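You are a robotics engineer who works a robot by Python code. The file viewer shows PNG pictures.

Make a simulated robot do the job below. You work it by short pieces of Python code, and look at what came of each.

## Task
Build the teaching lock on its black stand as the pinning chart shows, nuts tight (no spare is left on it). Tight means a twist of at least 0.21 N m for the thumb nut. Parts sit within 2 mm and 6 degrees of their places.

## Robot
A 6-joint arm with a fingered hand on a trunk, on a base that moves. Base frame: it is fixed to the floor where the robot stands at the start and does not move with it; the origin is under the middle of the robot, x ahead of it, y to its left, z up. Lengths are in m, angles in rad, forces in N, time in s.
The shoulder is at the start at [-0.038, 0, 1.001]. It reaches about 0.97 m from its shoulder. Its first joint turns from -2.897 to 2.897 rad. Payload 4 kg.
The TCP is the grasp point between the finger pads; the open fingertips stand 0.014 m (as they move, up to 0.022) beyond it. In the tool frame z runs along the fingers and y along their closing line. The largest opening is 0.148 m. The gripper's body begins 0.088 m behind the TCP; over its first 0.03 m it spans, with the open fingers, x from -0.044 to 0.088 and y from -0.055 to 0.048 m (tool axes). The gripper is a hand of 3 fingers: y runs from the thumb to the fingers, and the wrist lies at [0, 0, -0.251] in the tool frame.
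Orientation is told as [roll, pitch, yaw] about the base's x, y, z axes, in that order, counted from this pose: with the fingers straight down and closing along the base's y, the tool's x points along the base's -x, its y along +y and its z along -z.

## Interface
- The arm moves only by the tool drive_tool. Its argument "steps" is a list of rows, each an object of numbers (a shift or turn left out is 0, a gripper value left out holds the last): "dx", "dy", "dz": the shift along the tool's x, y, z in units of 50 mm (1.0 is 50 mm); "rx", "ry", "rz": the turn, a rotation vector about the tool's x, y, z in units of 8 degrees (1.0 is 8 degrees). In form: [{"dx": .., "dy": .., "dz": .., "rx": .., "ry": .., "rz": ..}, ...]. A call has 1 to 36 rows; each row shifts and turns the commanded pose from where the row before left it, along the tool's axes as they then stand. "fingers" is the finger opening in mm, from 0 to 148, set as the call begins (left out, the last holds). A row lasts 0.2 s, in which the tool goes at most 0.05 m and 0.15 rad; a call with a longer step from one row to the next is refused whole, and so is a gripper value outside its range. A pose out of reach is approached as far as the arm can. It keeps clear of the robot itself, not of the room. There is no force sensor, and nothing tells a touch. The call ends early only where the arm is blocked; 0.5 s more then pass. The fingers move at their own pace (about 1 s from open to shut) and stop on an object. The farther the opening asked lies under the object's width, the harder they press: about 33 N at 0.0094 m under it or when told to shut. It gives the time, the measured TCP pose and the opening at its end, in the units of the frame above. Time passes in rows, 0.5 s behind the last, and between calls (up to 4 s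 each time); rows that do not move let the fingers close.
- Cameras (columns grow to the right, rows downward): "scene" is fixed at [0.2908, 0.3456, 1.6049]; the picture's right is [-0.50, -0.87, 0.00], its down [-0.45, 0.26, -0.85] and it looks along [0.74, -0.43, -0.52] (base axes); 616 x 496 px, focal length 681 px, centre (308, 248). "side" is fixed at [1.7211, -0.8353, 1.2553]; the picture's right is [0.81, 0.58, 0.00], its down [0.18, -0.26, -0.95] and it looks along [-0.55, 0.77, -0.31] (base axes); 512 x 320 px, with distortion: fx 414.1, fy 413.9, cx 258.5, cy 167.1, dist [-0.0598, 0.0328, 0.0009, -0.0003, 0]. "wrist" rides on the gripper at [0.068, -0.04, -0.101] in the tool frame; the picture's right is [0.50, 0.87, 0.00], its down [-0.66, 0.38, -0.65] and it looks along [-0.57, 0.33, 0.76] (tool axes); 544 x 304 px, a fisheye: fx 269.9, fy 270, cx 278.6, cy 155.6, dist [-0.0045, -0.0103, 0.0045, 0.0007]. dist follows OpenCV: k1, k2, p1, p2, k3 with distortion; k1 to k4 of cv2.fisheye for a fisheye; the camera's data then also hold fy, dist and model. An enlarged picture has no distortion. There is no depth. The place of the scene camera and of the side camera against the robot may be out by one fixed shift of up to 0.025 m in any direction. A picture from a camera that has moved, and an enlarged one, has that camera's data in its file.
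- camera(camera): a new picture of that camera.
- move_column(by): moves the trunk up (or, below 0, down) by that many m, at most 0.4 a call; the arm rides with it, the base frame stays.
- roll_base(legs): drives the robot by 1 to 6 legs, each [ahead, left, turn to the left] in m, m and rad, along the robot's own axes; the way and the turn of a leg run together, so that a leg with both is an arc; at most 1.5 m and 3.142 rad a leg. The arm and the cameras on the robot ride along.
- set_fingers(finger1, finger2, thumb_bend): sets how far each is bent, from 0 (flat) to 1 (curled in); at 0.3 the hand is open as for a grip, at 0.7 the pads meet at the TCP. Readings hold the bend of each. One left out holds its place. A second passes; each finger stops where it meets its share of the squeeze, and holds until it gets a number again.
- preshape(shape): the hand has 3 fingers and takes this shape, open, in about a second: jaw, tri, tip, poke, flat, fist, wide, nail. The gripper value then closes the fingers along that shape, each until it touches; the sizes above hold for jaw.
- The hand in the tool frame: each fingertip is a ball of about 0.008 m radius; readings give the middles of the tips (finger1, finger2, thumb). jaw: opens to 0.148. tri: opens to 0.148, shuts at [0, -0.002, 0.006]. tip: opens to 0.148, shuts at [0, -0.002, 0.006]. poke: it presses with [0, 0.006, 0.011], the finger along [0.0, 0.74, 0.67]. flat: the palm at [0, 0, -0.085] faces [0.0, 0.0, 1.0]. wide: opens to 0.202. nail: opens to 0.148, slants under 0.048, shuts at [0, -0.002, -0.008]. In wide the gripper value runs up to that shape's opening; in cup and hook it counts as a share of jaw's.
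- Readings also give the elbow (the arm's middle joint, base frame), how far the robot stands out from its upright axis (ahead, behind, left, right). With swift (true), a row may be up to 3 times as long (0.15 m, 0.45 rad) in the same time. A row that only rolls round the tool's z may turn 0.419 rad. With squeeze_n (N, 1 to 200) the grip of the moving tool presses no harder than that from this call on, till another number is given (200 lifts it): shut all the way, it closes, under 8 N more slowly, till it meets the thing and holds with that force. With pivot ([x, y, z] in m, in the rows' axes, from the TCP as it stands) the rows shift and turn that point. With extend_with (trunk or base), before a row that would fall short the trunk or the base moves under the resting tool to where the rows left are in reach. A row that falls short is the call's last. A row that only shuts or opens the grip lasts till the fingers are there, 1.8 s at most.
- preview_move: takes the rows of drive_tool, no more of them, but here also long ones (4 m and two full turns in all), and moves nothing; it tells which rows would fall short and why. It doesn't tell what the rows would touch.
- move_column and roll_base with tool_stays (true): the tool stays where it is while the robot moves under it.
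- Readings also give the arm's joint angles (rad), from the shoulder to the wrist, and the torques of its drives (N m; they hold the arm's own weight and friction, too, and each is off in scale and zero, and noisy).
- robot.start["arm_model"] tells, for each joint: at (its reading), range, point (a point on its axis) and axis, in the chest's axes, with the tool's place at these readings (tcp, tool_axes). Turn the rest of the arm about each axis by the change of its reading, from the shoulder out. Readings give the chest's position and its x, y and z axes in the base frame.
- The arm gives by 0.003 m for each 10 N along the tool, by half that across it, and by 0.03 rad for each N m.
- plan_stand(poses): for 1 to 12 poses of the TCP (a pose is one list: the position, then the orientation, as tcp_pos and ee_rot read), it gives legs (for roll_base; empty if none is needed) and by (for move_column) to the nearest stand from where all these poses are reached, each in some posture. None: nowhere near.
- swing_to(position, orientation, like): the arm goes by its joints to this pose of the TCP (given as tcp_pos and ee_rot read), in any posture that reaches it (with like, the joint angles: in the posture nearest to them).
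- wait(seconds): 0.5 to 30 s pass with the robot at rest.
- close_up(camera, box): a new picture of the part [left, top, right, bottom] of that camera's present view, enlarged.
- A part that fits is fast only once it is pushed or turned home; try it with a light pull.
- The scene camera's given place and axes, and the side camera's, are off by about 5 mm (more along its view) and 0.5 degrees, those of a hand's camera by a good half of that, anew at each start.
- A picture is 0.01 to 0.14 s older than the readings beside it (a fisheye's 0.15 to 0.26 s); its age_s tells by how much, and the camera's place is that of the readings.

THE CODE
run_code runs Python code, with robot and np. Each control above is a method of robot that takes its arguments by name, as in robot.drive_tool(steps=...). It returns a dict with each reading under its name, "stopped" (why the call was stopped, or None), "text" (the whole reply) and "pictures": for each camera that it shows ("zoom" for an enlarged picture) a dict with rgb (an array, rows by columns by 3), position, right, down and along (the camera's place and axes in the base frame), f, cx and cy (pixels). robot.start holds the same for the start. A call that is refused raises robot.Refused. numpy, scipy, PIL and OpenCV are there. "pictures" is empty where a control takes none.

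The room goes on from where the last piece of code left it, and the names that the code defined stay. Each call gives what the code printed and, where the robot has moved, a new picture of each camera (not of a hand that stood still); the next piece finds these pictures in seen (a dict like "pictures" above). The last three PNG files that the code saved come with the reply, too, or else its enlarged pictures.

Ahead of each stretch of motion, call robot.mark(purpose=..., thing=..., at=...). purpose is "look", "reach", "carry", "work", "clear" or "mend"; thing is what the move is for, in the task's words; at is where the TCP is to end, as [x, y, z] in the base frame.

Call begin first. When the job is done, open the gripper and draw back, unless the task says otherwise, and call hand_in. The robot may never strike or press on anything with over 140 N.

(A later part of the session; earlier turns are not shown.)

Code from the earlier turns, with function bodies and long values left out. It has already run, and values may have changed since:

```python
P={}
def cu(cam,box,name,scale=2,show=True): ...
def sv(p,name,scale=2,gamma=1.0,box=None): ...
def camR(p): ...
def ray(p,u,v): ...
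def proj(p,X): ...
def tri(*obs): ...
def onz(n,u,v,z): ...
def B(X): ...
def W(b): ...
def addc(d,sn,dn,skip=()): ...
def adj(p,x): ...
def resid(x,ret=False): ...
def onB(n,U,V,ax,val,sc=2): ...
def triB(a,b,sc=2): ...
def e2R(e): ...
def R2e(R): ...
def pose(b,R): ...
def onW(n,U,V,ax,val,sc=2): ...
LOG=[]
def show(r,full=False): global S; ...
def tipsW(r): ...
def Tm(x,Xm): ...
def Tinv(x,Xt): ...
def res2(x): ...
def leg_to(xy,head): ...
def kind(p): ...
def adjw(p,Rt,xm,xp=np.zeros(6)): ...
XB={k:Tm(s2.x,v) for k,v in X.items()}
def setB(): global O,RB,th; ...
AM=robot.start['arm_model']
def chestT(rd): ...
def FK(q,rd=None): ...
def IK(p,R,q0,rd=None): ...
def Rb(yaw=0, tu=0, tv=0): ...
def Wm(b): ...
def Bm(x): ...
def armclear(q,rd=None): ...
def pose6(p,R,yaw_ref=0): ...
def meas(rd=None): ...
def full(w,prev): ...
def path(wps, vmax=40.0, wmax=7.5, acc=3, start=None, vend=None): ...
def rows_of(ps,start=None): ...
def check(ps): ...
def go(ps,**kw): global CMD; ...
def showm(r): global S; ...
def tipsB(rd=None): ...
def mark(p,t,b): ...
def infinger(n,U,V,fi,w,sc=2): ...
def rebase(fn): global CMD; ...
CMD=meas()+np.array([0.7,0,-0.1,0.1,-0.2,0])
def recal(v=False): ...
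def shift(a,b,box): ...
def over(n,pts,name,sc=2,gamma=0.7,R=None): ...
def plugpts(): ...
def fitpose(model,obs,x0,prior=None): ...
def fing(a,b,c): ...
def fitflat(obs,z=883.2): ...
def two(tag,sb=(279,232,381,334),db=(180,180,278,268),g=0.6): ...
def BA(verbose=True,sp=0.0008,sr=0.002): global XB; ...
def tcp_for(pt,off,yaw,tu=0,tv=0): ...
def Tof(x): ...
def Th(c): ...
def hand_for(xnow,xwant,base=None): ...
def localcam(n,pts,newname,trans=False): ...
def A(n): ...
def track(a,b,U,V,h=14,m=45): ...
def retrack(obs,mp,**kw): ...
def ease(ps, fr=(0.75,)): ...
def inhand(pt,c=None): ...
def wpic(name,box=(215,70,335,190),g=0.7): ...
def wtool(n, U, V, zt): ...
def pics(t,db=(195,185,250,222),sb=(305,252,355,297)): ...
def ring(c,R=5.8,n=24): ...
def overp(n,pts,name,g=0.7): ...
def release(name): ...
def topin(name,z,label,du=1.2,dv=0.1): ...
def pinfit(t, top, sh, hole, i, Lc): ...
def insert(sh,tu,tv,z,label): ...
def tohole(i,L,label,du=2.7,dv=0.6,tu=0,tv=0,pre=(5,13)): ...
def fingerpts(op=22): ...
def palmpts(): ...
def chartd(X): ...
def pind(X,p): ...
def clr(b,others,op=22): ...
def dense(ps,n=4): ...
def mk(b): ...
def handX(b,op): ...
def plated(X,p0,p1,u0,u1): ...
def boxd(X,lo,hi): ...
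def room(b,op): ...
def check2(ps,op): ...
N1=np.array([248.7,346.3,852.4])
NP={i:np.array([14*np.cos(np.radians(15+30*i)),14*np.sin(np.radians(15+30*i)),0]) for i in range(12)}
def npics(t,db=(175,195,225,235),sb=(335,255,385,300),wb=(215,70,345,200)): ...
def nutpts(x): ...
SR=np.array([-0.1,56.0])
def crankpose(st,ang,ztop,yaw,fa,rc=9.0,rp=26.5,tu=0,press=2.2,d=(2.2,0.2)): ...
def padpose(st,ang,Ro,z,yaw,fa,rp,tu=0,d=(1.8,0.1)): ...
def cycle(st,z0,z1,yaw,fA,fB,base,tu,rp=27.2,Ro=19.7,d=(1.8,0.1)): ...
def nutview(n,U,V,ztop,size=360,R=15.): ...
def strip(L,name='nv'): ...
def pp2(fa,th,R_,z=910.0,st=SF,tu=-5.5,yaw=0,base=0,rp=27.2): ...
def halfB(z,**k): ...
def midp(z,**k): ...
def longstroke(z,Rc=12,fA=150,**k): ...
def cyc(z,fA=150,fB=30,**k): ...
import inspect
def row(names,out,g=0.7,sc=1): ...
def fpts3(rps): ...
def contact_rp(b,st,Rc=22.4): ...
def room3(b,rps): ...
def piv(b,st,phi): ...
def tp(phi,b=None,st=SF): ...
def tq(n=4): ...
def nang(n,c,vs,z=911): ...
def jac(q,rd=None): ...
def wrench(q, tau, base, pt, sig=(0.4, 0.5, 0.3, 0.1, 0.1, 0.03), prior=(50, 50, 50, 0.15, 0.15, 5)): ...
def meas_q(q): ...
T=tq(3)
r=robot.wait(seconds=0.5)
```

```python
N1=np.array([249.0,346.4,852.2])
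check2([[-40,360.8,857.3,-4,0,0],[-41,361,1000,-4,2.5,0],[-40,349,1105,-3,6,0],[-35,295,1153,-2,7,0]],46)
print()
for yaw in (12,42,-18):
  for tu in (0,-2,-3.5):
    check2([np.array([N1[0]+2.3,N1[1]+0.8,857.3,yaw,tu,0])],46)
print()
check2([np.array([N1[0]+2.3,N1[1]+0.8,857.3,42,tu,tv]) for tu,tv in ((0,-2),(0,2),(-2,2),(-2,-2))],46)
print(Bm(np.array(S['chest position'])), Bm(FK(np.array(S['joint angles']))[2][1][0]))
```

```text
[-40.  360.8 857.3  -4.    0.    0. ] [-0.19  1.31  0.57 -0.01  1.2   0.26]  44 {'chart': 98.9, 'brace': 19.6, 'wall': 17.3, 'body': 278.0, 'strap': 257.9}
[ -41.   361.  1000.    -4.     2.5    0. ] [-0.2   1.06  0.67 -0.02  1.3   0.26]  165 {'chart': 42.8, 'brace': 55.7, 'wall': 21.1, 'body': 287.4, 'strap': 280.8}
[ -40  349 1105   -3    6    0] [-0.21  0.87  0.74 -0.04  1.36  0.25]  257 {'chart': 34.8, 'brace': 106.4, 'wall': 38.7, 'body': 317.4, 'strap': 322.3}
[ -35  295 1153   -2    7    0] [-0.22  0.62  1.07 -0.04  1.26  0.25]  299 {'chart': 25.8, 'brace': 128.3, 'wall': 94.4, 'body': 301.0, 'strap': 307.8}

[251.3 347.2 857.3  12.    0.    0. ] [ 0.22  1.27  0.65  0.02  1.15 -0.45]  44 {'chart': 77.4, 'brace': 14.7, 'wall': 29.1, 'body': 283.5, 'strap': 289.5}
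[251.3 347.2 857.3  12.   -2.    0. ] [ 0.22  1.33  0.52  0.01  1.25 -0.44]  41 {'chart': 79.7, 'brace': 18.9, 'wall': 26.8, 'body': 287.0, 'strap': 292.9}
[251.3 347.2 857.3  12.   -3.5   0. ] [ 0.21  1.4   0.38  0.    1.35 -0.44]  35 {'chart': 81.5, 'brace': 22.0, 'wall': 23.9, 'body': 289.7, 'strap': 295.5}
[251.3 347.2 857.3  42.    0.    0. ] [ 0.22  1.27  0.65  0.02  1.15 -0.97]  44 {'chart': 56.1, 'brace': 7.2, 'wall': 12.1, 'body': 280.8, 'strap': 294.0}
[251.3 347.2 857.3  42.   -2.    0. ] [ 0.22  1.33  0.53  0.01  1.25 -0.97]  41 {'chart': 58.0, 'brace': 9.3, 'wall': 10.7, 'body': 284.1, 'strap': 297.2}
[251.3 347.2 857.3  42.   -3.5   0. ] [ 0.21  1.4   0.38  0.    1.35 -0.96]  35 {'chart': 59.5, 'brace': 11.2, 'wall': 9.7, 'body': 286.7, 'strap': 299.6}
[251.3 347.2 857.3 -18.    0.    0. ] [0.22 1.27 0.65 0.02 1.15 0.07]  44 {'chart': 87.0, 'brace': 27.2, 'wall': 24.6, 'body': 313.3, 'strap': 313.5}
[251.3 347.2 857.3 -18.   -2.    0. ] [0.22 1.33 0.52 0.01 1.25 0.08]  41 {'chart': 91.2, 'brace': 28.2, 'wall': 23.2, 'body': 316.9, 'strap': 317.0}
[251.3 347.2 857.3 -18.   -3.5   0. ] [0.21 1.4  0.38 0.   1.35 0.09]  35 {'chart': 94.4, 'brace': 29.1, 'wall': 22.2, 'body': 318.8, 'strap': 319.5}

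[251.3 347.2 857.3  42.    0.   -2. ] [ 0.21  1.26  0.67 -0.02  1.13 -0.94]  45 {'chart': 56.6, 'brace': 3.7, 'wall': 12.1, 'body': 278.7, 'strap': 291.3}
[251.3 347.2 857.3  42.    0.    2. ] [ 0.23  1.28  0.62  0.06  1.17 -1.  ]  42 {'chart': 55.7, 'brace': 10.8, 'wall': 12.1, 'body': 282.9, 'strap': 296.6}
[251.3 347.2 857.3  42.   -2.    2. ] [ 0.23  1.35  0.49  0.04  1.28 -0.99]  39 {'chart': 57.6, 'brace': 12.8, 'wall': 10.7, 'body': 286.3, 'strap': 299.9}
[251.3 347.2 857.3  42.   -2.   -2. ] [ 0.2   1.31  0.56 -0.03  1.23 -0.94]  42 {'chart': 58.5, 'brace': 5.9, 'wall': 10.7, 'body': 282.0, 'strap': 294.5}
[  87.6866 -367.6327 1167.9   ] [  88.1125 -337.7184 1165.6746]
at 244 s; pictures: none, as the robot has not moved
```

```python
print(AM['range'])
q=np.array(S['joint angles'])
for yaw in (60,120,170,180,186):
    q,e=IK(Wm([2,56,917]),Rb(yaw,0,0),q);print(yaw,np.round(q,3),room([2,56,917,yaw,0,0],34))
hov=[N1[0]+2.3,N1[1]+0.8,872,-18,0,0]
wps=[[5,-61.5,925,-3,1,0],[8,-60,985,-3,-2,0],[62,70,1082,-7,0,0],[155,190,1150,-12,4,0],[222,287,1155,-16,7,0],[247,338,1105,-18,6,0],[251,348,1000,-18,2.5,0],hov]
ps=ease(path(wps,vmax=46))
print(len(ps));check2(ps,46)
```

```text
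[[-2.86234, 2.86234], [-1.46608, 2.05949], [0.0, 0.0], [0.03491, 2.56563], [-2.86234, 2.86234], [-2.00713, 2.00713], [-3.00197, 3.00197]]
60 [-0.23   0.47   0.     2.174 -0.039  0.426 -0.796] {'chart': 35.5, 'brace': 126.4, 'wall': 305.0, 'body': 4.9, 'strap': 1.4}
120 [-0.23   0.47   0.     2.174 -0.039  0.426 -1.843] {'chart': 49.4, 'brace': 136.1, 'wall': 322.0, 'body': -11.4, 'strap': -10.2}
170 [-0.23   0.47   0.     2.174 -0.039  0.425 -2.716] {'chart': 36.3, 'brace': 127.2, 'wall': 305.9, 'body': -3.0, 'strap': -0.7}
180 [-0.23   0.47   0.     2.174 -0.039  0.425 -2.891] {'chart': 35.5, 'brace': 122.7, 'wall': 305.0, 'body': 4.9, 'strap': 1.4}
186 [-0.23   0.47   0.     2.174 -0.039  0.425 -2.995] {'chart': 35.8, 'brace': 115.1, 'wall': 299.3, 'body': 0.0, 'strap': -1.5}
23
[  4.9 -61.  913.3  -9.6   1.9  -0.3] [-0.32  0.33  2.56 -0.24  0.16  0.7 ]  328 {'chart': 142.6, 'brace': 256.0, 'wall': 440.6, 'body': 1.0, 'strap': -1.1}
[  4.9 -61.4 918.1  -4.8   1.5  -0.1] [-0.32  0.31  2.55 -0.17  0.18  0.55]  328 {'chart': 147.1, 'brace': 256.1, 'wall': 442.0, 'body': 5.5, 'strap': 2.1}
[  6.2 -60.9 957.4  -3.   -1.    0. ] [-0.3   0.19  2.51 -0.04  0.38  0.38]  327 {'chart': 166.6, 'brace': 255.2, 'wall': 437.0, 'body': 18.1, 'strap': 19.1}
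[  10.7  -55.2 1000.9   -3.1   -1.9    0. ] [-0.28  0.08  2.46 -0.02  0.56  0.34]  334 {'chart': 183.2, 'brace': 254.2, 'wall': 429.4, 'body': 33.4, 'strap': 59.8}
[  22.6  -24.6 1030.5   -4.    -1.5    0. ] [-0.22  0.06  2.36 -0.02  0.68  0.29]  324 {'chart': 170.9, 'brace': 230.0, 'wall': 399.6, 'body': 54.7, 'strap': 89.3}
[  36.5   12.3 1051.5   -5.1   -1.     0. ] [-0.16  0.08  2.24 -0.01  0.76  0.25]  309 {'chart': 148.9, 'brace': 202.1, 'wall': 363.9, 'body': 77.3, 'strap': 110.5}
[  52.    49.6 1070.3   -6.3   -0.4    0. ] [-0.11  0.12  2.11 -0.01  0.84  0.21]  297 {'chart': 125.4, 'brace': 172.2, 'wall': 327.7, 'body': 95.4, 'strap': 133.6}
[  70.5   84.1 1091.6   -7.5    0.3    0. ] [-0.06  0.16  1.99 -0.    0.91  0.18]  293 {'chart': 105.5, 'brace': 148.7, 'wall': 294.4, 'body': 122.2, 'strap': 159.4}
[  93.3  115.  1114.2   -8.8    1.3    0. ] [-0.    0.19  1.87  0.    0.99  0.14]  298 {'chart': 89.5, 'brace': 137.3, 'wall': 264.7, 'body': 156.5, 'strap': 192.7}
[ 118.9  145.4 1134.4  -10.1    2.4    0. ] [0.05 0.23 1.74 0.01 1.05 0.1 ]  305 {'chart': 72.7, 'brace': 133.9, 'wall': 234.1, 'body': 193.0, 'strap': 228.4}
[ 146.   178.1 1148.   -11.5    3.6    0. ] [0.11 0.3  1.61 0.02 1.1  0.07]  308 {'chart': 50.9, 'brace': 133.2, 'wall': 201.2, 'body': 228.7, 'strap': 262.7}
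[ 172.5  213.8 1152.   -13.     4.9    0. ] [0.15 0.38 1.46 0.03 1.14 0.05]  304 {'chart': 31.7, 'brace': 131.8, 'wall': 165.3, 'body': 261.9, 'strap': 293.7}
[ 198.5  250.  1154.1  -14.5    6.3    0. ] [0.19 0.48 1.3  0.04 1.18 0.04]  301 {'chart': 31.1, 'brace': 130.3, 'wall': 129.1, 'body': 297.0, 'strap': 326.6}
[ 222.4  287.7 1155.   -16.     7.     0. ] [0.21 0.6  1.09 0.05 1.25 0.04]  300 {'chart': 26.7, 'brace': 130.3, 'wall': 90.9, 'body': 333.7, 'strap': 361.0}
[ 239.5  321.6 1133.4  -17.4    6.6    0. ] [0.23 0.75 0.88 0.05 1.32 0.05]  282 {'chart': 30.3, 'brace': 120.6, 'wall': 55.6, 'body': 352.4, 'strap': 379.7}
[ 247.8  340.1 1094.6  -18.     5.7    0. ] [0.23 0.87 0.77 0.04 1.33 0.06]  247 {'chart': 23.9, 'brace': 100.5, 'wall': 36.0, 'body': 349.5, 'strap': 375.1}
[ 250.   345.7 1050.4  -18.     4.2    0. ] [0.23 0.95 0.75 0.04 1.31 0.06]  208 {'chart': 23.6, 'brace': 80.0, 'wall': 29.2, 'body': 337.4, 'strap': 359.8}
[ 251.   348.  1005.9  -18.     2.7    0. ] [0.23 1.02 0.73 0.03 1.27 0.07]  169 {'chart': 39.4, 'brace': 58.7, 'wall': 25.8, 'body': 326.8, 'strap': 345.6}
[251.2 348.  961.3 -18.    1.6   0. ] [0.22 1.08 0.73 0.03 1.23 0.07]  131 {'chart': 49.0, 'brace': 44.5, 'wall': 25.0, 'body': 318.8, 'strap': 333.7}
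[251.3 347.8 916.6 -18.    0.7   0. ] [0.22 1.16 0.71 0.02 1.19 0.07]  93 {'chart': 56.7, 'brace': 36.5, 'wall': 24.5, 'body': 316.3, 'strap': 325.7}
[251.3 347.4 886.9 -18.    0.2   0. ] [0.22 1.21 0.68 0.02 1.17 0.07]  68 {'chart': 72.1, 'brace': 31.6, 'wall': 24.5, 'body': 315.3, 'strap': 318.6}
[251.3 347.3 875.7 -18.    0.    0. ] [0.22 1.23 0.67 0.02 1.17 0.07]  59 {'chart': 77.8, 'brace': 29.8, 'wall': 24.6, 'body': 314.3, 'strap': 316.4}
[251.3 347.2 872.  -18.   -0.    0. ] [0.22 1.24 0.66 0.02 1.16 0.07]  56 {'chart': 79.7, 'brace': 29.2, 'wall': 24.6, 'body': 314.1, 'strap': 315.8}
at 244 s; pictures: none, as the robot has not moved
```

```python
mark('clear','front thumb nut',[8,-60,985])
wps=[[5,-61.5,917,-4,1.5,0],[5.5,-61.5,935,-2,0,0],[8,-60,990,-3,-2,0],[62,70,1082,-7,0,0],[155,190,1152,-12,4,0],[222,287,1158,-16,7,0],[247,340,1108,-18,6,0],[251,349,1000,-18,2.5,0],hov]
ps=ease(path(wps,vmax=46))
print(len(ps),np.round(ps[:4],1))
mark('reach','rear thumb nut',hov)
r=go(ps,fingers=39,squeeze_n=200)
wpic('w97',box=(215,70,345,200))
cu('side',[400,225,464,275],'d_97',show=False);sv(P['d_97'],'d_97',2,0.7)
cu('scene',[145,205,205,255],'s_97',show=False);sv(P['s_97'],'s_97',2,0.7)
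```

```text
23 [[   4.9  -61.1  913.1   -9.6    1.9   -0.2]
 [   5.   -61.5  916.1   -4.7    1.6   -0. ]
 [   6.2  -61.3  955.9   -2.2   -1.     0. ]
 [   9.5  -57.5 1000.5   -3.3   -2.     0. ]]
t 249.3 stop None  at [248.2 347.8 871.7 -18.2   0.3   0. ] err [-3.1  0.6 -0.3 -0.2  0.3  0. ] open 0.0398 bend [0.59, 0.59, 0.59] q [0.213, 1.227, 0.0, 0.695, 0.019, 1.141, 0.084] tq [0.61, -24.0, -0.2, -4.62, -0.03, -0.15, 0.03]
at 249 s; pictures: scene, wrist, side, w97.png, d_97.png, s_97.png
```

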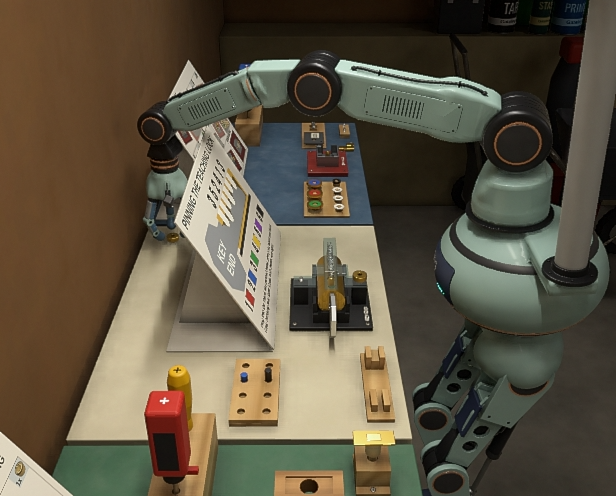

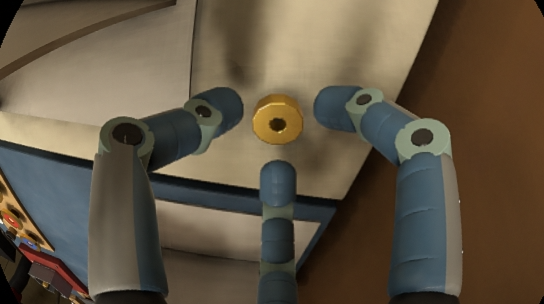

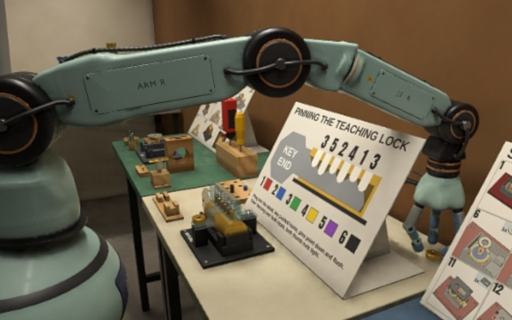

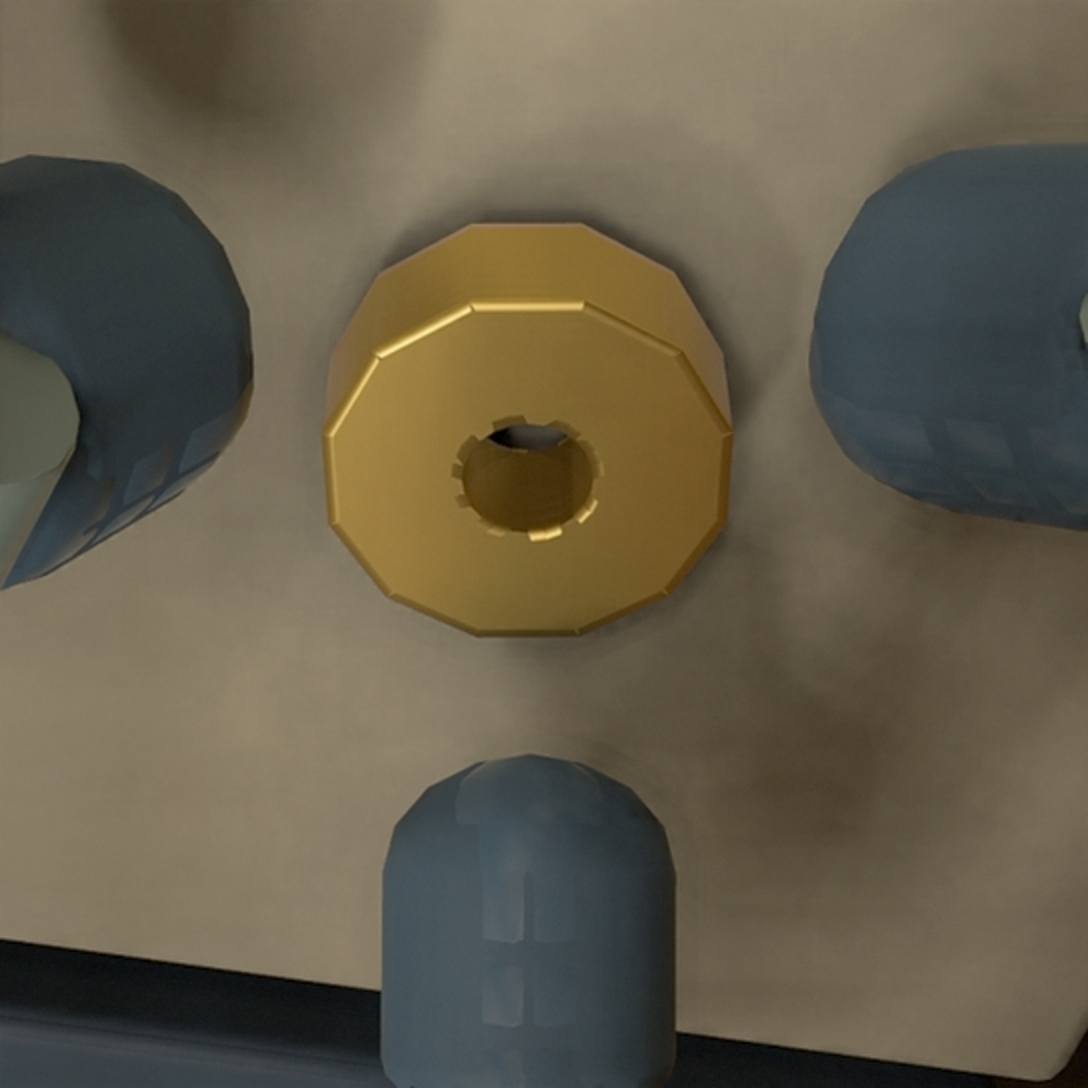

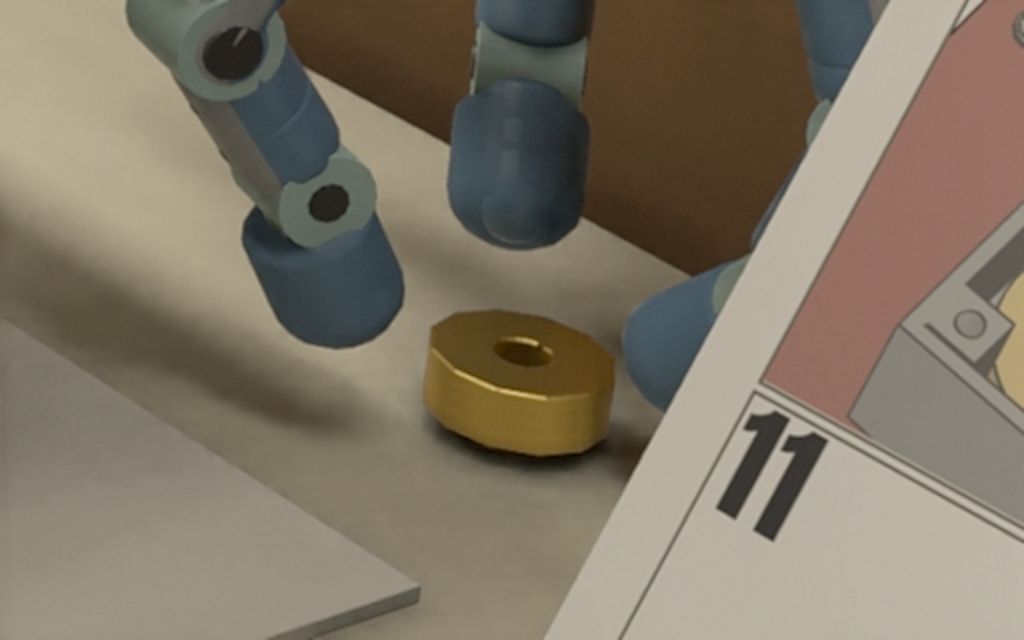

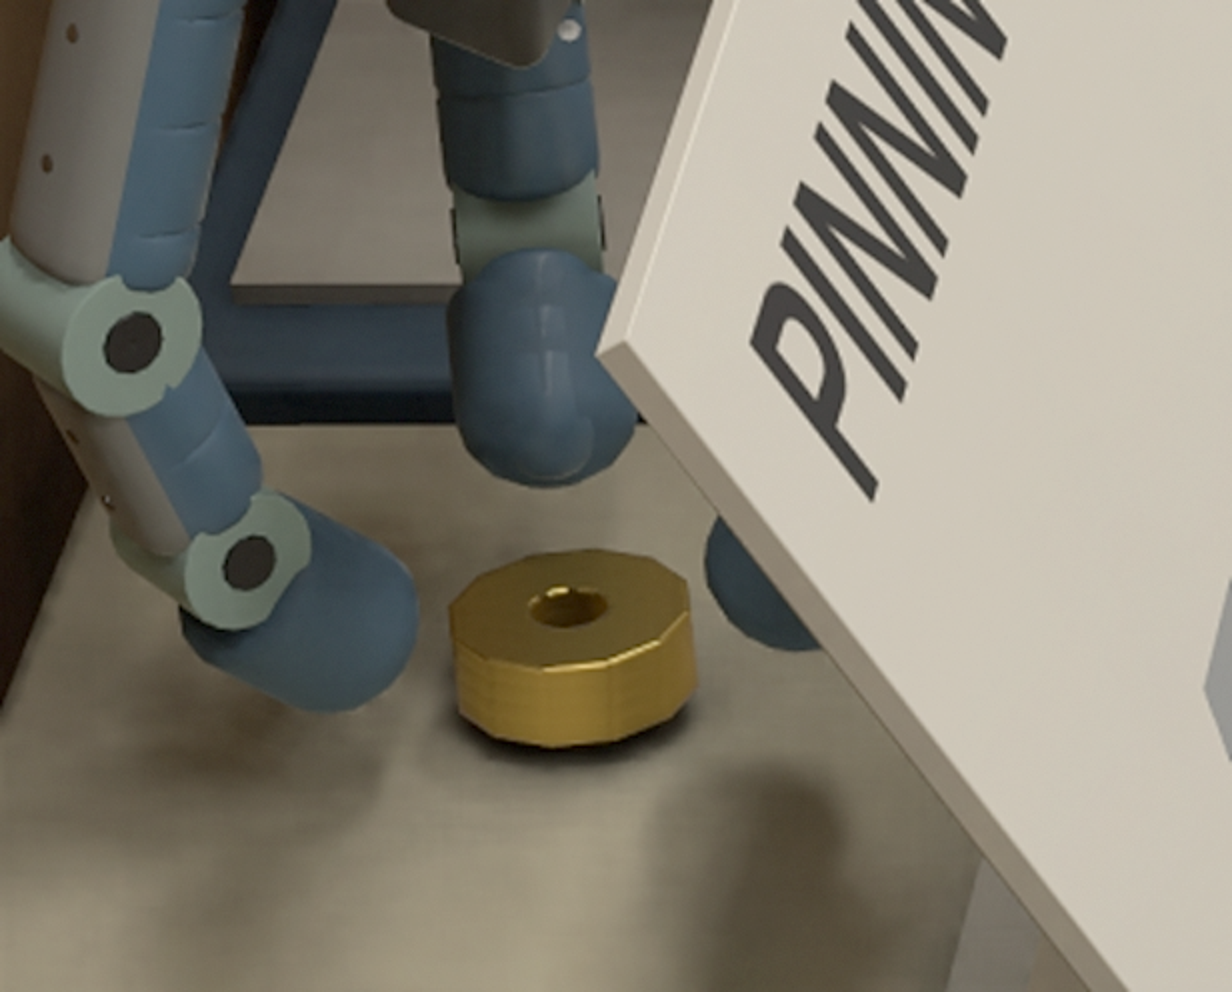

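```python
print(wtool('w97',529,478,19.5),wtool('w97',529,478,20.5),triB(('w97',529,478),('d_97',522,351)),triB(('w97',529,478),('s_97',568,607)))
m=meas();print(np.linalg.inv(Th(m))@np.r_[triB(('w97',529,478),('d_97',522,351))[0],1])
print([k for k in P if k.startswith('w')][-30:])
```

```text
[-1.94  0.56 19.5 ] [-2.53  0.9  20.5 ] (array([249.3, 347.1, 852.7]), np.float64(0.79)) (array([251.7, 347.7, 850.1]), np.float64(0.44))
[-1.2602 -0.3806 18.9959  1.    ]
['w62', 'w63', 'w67', 'w68', 'w69', 'w70', 'w71', 'w75', 'w76', 'w77', 'w78', 'w79', 'w79b', 'w80', 'w81', 'w82', 'w83', 'w84', 'w86', 'w87', 'w88', 'w89', 'w90', 'w91', 'w92', 'w93', 'w94', 'w95', 'w96', 'w97']
at 249 s; pictures: none, as the robot has not moved
```

```python
g=CMD.copy();g[:2]+=(1.0,-0.3);g[2]=857.3
mark('reach','rear thumb nut',g)
r=go(ease(path([g],vmax=8,acc=2)))
r=go([CMD.copy()]*4,fingers=20,squeeze_n=14)
print(r['fingertips'])
up=CMD.copy();up[2]=869
mark('carry','rear thumb nut',[SR[0]+2,SR[1],927])
r=go(ease(path([up],vmax=6,acc=2)))
print(r['fingertips'])
wpic('w98',box=(215,70,345,200))
cu('side',[400,225,464,275],'d_98',show=False);sv(P['d_98'],'d_98',2,0.7)
cu('scene',[145,205,205,255],'s_98',show=False);sv(P['s_98'],'s_98',2,0.7)
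```

```text
t 250.6 stop None  at [249.2 346.  856.9 -18.2   0.3   0. ] err [-3.1 -0.9 -0.4 -0.2  0.3  0. ] open 0.0398 bend [0.59, 0.59, 0.59] q [0.215, 1.255, 0.0, 0.682, 0.019, 1.127, 0.082] tq [0.83, -24.43, 0.01, -4.44, -0.05, 0.12, 0.02]
t 252.1 stop None  at [249.2 346.1 857.3 -18.2   0.3   0. ] err [-3.1 -0.8 -0.  -0.2  0.3  0. ] open 0.0258 bend [0.64, 0.65, 0.64] q [0.215, 1.253, 0.0, 0.682, 0.019, 1.127, 0.082] tq [0.86, -24.1, -0.26, -4.78, -0.03, -0.03, 0.03]
[[0.0169, 0.0101, 0.0045], [-0.0151, 0.0093, 0.0049], [-0.0006, -0.018, 0.0051]]
t 253.2 stop None  at [249.1 347.3 868.7 -18.2   0.3   0. ] err [-3.2  0.4 -0.3 -0.2  0.3  0. ] open 0.0242 bend [0.64, 0.64, 0.64] q [0.215, 1.234, 0.0, 0.689, 0.019, 1.14, 0.082] tq [0.75, -24.27, -0.05, -4.72, -0.03, -0.04, 0.03]
[[0.0169, 0.0101, 0.0045], [-0.0151, 0.0093, 0.0049], [-0.0006, -0.018, 0.0051]]
at 253 s; pictures: scene, wrist, side, w98.png, d_98.png, s_98.png
```

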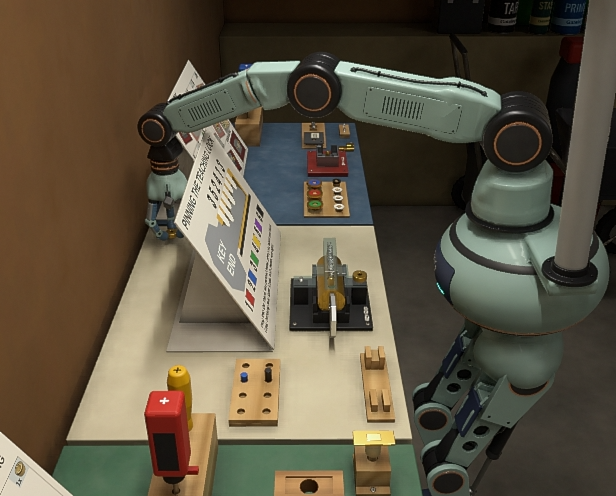

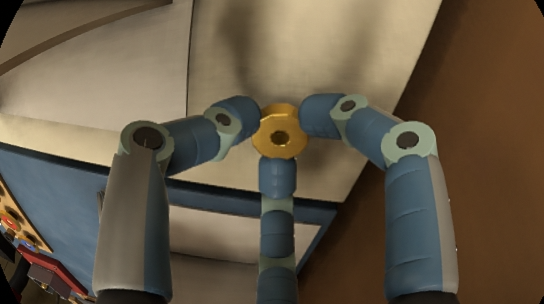

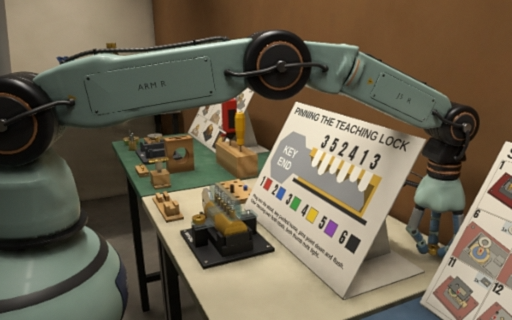

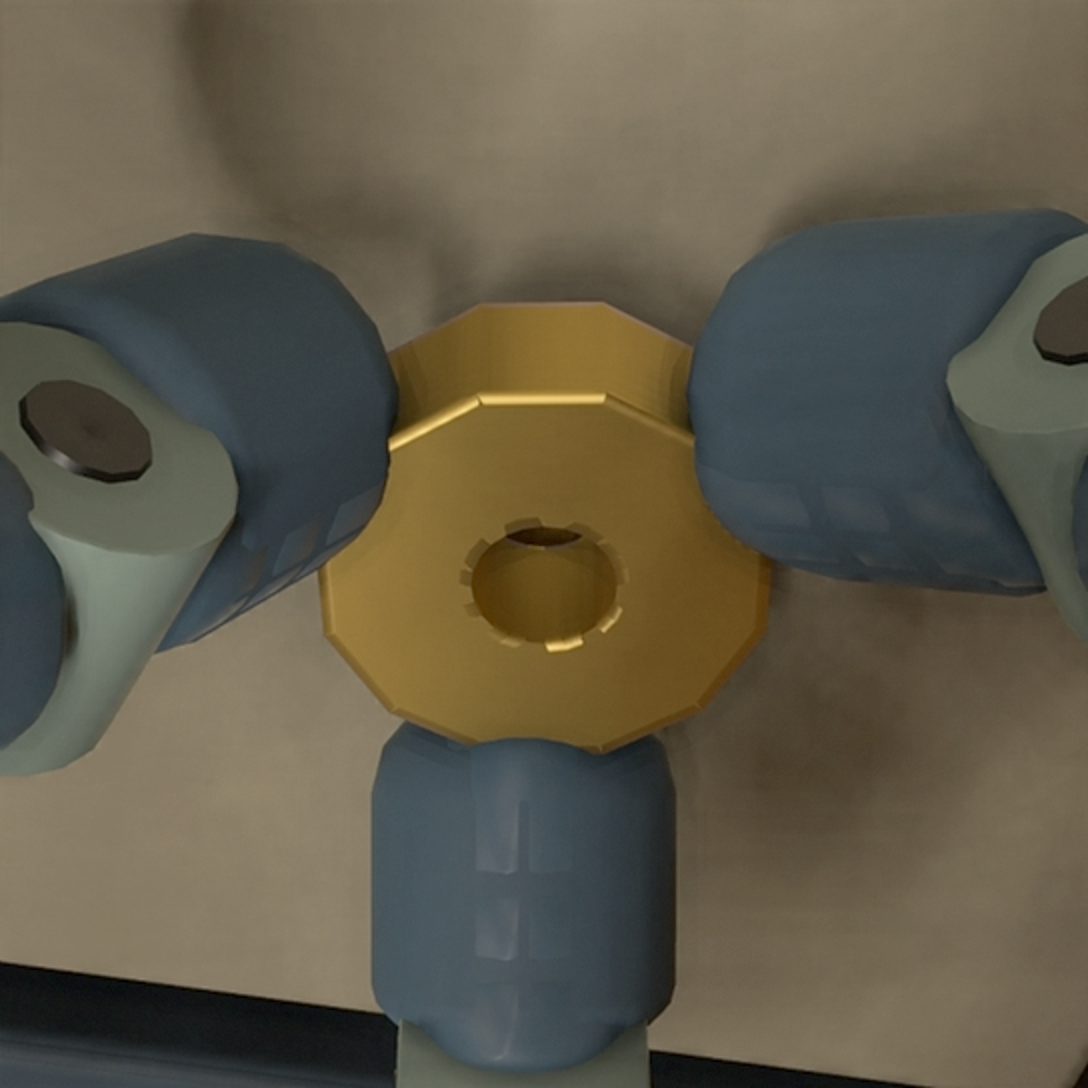

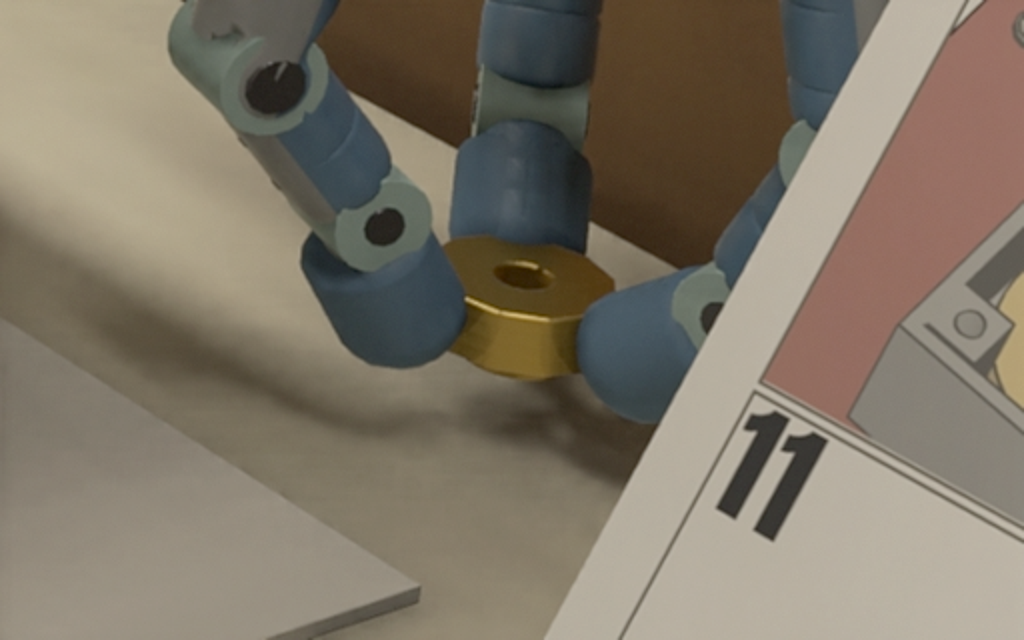

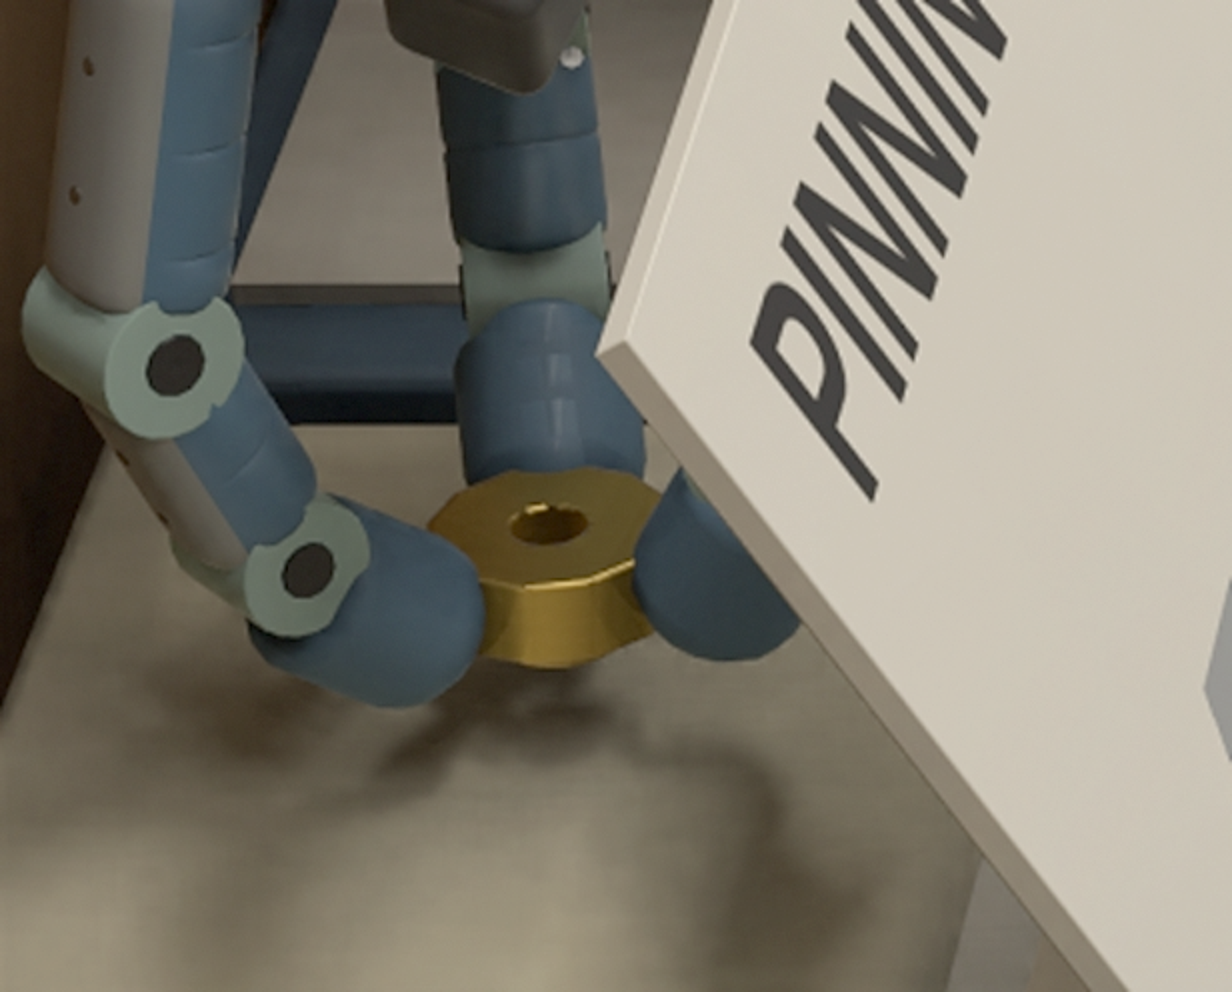

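```python
hv=[SR[0]+2.3,SR[1]+0.6,928,183,0,0]
wps=[[252,349,1000,-18,2.5,0],[247,341,1108,-14,6,0],[224,290,1162,4,7,0],[165,200,1160,42,4,0],[85,110,1105,100,1,0],[22,64,1025,150,0,0],[3,58,968,178,0,0],hv]
ps=ease(path(wps,vmax=44,wmax=8.2))
print(len(ps));check2(ps,24)
r=robot.preview_move(steps=rows_of(ps));print(r['text'])
```

```text
33
[252.3 347.5 883.6 -18.    0.2   0. ] [0.22 1.22 0.67 0.02 1.17 0.07]  66 {'chart': 73.8, 'brace': 38.7, 'wall': 30.7, 'body': 315.4, 'strap': 318.4}
[252.3 348.4 912.9 -18.    0.6   0. ] [0.22 1.17 0.69 0.02 1.19 0.07]  90 {'chart': 59.1, 'brace': 44.3, 'wall': 30.2, 'body': 319.7, 'strap': 325.6}
[252.2 348.9 956.7 -18.    1.5   0. ] [0.22 1.1  0.72 0.02 1.23 0.07]  127 {'chart': 50.2, 'brace': 52.6, 'wall': 30.3, 'body': 327.7, 'strap': 339.6}
[ 252.   349.  1000.6  -18.     2.5    0. ] [0.23 1.03 0.72 0.03 1.27 0.07]  165 {'chart': 41.0, 'brace': 63.6, 'wall': 30.9, 'body': 334.6, 'strap': 352.3}
[ 251.   347.7 1044.5  -17.3    3.9    0. ] [0.23 0.97 0.73 0.03 1.31 0.05]  203 {'chart': 33.4, 'brace': 88.1, 'wall': 33.6, 'body': 345.0, 'strap': 366.2}
[ 248.8  343.9 1088.1  -15.4    5.4    0. ] [0.23 0.9  0.74 0.04 1.34 0.02]  241 {'chart': 29.5, 'brace': 108.9, 'wall': 39.7, 'body': 357.5, 'strap': 382.0}
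[ 242.7  331.5 1129.1  -10.5    6.4    0. ] [ 0.23  0.8   0.8   0.04  1.36 -0.06]  279 {'chart': 45.7, 'brace': 130.2, 'wall': 56.0, 'body': 366.5, 'strap': 394.3}
[ 232.4  307.7 1154.3   -2.3    6.9    0. ] [ 0.22  0.68  0.95  0.05  1.32 -0.2 ]  301 {'chart': 41.1, 'brace': 141.0, 'wall': 81.5, 'body': 362.7, 'strap': 390.5}
[ 221.4  285.2 1162.     5.8    7.     0. ] [ 0.21  0.59  1.09  0.05  1.26 -0.34]  307 {'chart': 37.6, 'brace': 142.0, 'wall': 104.2, 'body': 349.1, 'strap': 377.0}
[ 209.2  264.1 1161.8   14.     6.6    0. ] [ 0.2   0.52  1.22  0.04  1.22 -0.47]  308 {'chart': 36.8, 'brace': 139.3, 'wall': 121.2, 'body': 330.7, 'strap': 360.1}
[ 196.3  243.7 1161.5   22.1    5.9    0. ] [ 0.18  0.46  1.31  0.04  1.19 -0.6 ]  309 {'chart': 38.7, 'brace': 139.7, 'wall': 136.2, 'body': 313.1, 'strap': 343.9}
[ 183.1  224.6 1161.    30.3    5.     0. ] [ 0.17  0.41  1.4   0.03  1.17 -0.72]  311 {'chart': 39.9, 'brace': 141.1, 'wall': 150.7, 'body': 296.9, 'strap': 324.3}
[ 170.4  207.  1160.3   38.4    4.3    0. ] [ 0.15  0.37  1.47  0.02  1.16 -0.84]  314 {'chart': 43.9, 'brace': 141.7, 'wall': 164.5, 'body': 279.0, 'strap': 306.7}
[ 158.3  191.4 1159.1   46.6    3.7    0. ] [ 0.13  0.33  1.53  0.02  1.14 -0.96]  315 {'chart': 50.4, 'brace': 142.3, 'wall': 177.5, 'body': 262.3, 'strap': 291.1}
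[ 146.6  176.6 1155.1   54.7    3.2    0. ] [ 0.11  0.29  1.6   0.02  1.12 -1.08]  315 {'chart': 57.4, 'brace': 141.7, 'wall': 190.7, 'body': 245.3, 'strap': 275.0}
[ 135.1  162.6 1148.7   62.9    2.7    0. ] [ 0.08  0.27  1.66  0.01  1.1  -1.2 ]  313 {'chart': 65.1, 'brace': 140.1, 'wall': 204.2, 'body': 227.8, 'strap': 258.3}
[ 123.8  149.4 1140.4   71.1    2.2    0. ] [ 0.06  0.24  1.72  0.01  1.07 -1.32]  309 {'chart': 72.8, 'brace': 138.3, 'wall': 218.0, 'body': 210.1, 'strap': 241.3}
[ 112.7  137.1 1130.9   79.2    1.8    0. ] [ 0.04  0.22  1.77  0.01  1.04 -1.44]  304 {'chart': 79.4, 'brace': 136.9, 'wall': 231.9, 'body': 192.6, 'strap': 224.3}
[ 101.7  125.7 1120.7   87.4    1.4    0. ] [ 0.02  0.21  1.83  0.    1.01 -1.56]  299 {'chart': 85.3, 'brace': 136.6, 'wall': 246.0, 'body': 175.6, 'strap': 207.8}
[  90.8  115.2 1110.4   95.6    1.1    0. ] [-0.01  0.2   1.87 -0.    0.98 -1.67]  295 {'chart': 90.6, 'brace': 137.6, 'wall': 260.1, 'body': 159.7, 'strap': 192.2}
[  80.   105.7 1100.3  103.8    0.9    0. ] [-0.03  0.19  1.92 -0.    0.94 -1.79]  290 {'chart': 95.7, 'brace': 140.0, 'wall': 273.9, 'body': 145.0, 'strap': 177.6}
[  68.7   96.2 1089.1  111.9    0.7    0. ] [-0.06  0.19  1.96 -0.01  0.91 -1.9 ]  285 {'chart': 100.4, 'brace': 143.7, 'wall': 282.9, 'body': 129.9, 'strap': 162.3}
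[  57.3   87.  1076.7  120.1    0.4    0. ] [-0.09  0.19  2.   -0.01  0.87 -2.01]  280 {'chart': 104.4, 'brace': 148.3, 'wall': 291.7, 'body': 114.5, 'strap': 146.4}
[  46.3   78.7 1063.4  128.3    0.2    0. ] [-0.12  0.19  2.04 -0.01  0.83 -2.13]  274 {'chart': 102.7, 'brace': 148.6, 'wall': 299.8, 'body': 99.1, 'strap': 130.2}
[  36.    71.6 1049.3  136.5    0.1    0. ] [-0.15  0.21  2.07 -0.02  0.79 -2.24]  268 {'chart': 99.8, 'brace': 146.5, 'wall': 306.7, 'body': 83.6, 'strap': 114.1}
[  27.    66.3 1034.7  144.6    0.     0. ] [-0.17  0.22  2.1  -0.02  0.75 -2.36]  261 {'chart': 95.4, 'brace': 139.6, 'wall': 308.1, 'body': 68.7, 'strap': 98.2}
[  19.6   63.1 1020.2  152.8    0.     0. ] [-0.19  0.25  2.12 -0.02  0.7  -2.48]  253 {'chart': 88.5, 'brace': 132.8, 'wall': 307.4, 'body': 55.1, 'strap': 83.0}
[  12.9   61.3 1007.6  161.     0.     0. ] [-0.2   0.27  2.13 -0.02  0.67 -2.6 ]  247 {'chart': 81.4, 'brace': 127.4, 'wall': 306.4, 'body': 44.6, 'strap': 70.1}
[  7.1  59.8 993.3 169.2   0.    0. ] [-0.22  0.3   2.14 -0.03  0.63 -2.73]  239 {'chart': 73.9, 'brace': 123.2, 'wall': 306.0, 'body': 34.6, 'strap': 55.8}
[  3.2  58.2 970.6 177.4   0.    0. ] [-0.23  0.35  2.16 -0.03  0.57 -2.85]  228 {'chart': 63.3, 'brace': 120.9, 'wall': 306.8, 'body': 25.0, 'strap': 33.9}
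[  2.3  57.  942.6 181.5   0.    0. ] [-0.23  0.41  2.17 -0.04  0.49 -2.92]  216 {'chart': 50.3, 'brace': 123.6, 'wall': 303.9, 'body': 15.6, 'strap': 8.4}
[  2.2  56.7 931.7 182.6   0.    0. ] [-0.23  0.44  2.17 -0.04  0.46 -2.94]  212 {'chart': 45.2, 'brace': 121.7, 'wall': 302.8, 'body': 10.0, 'strap': 2.2}
[  2.2  56.6 928.  183.    0.    0. ] [-0.23  0.45  2.17 -0.04  0.45 -2.94]  211 {'chart': 43.5, 'brace': 120.4, 'wall': 302.5, 'body': 8.2, 'strap': 1.3}
every row is in reach
fingertips at the last pose, as now bent (base frame): [[1.244, -0.207, 0.923], [1.215, -0.193, 0.923], [1.242, -0.175, 0.923]]
at 253 s; pictures: scene, wrist, side
```

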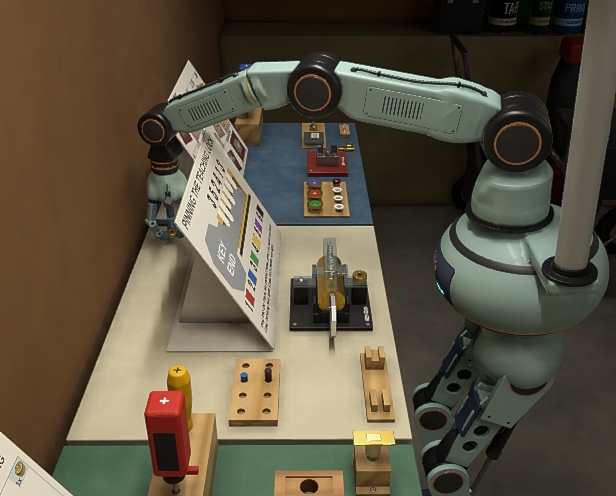

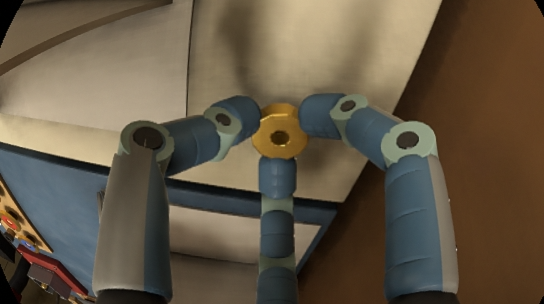

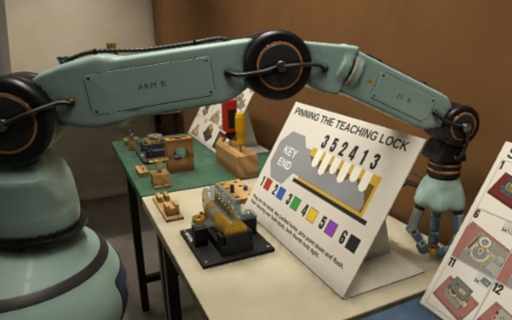

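```python
hv=[SR[0]+2.3,SR[1]+0.8,928,182,0,0]
wps[-1]=hv;wps[-2]=[3,59,968,177,0,0]
ps=ease(path(wps,vmax=44,wmax=8.2))
mark('carry','rear thumb nut',hv)
r=go(ps)
print(r['fingertips'])
DB=(222,180,272,220);SB=(275,250,325,295)
npics('99',db=DB,sb=SB)
```

```text
t 260.3 stop None  at [ -0.5  57.  927.6 181.5  -0.2  -0.2] err [-2.7  0.2 -0.4 -0.5 -0.2 -0.2] open 0.0235 bend [0.64, 0.65, 0.64] q [-0.241, 0.449, 0.0, 2.166, -0.042, 0.457, -2.906] tq [0.14, -14.59, -0.01, -2.4, -0.07, -0.15, 0.08]
[[0.0169, 0.0101, 0.0045], [-0.0151, 0.0093, 0.0049], [0.001, -0.0165, 0.0054]]
at 260 s; pictures: scene, wrist, side, w99.png, d_99.png, s_99.png
```

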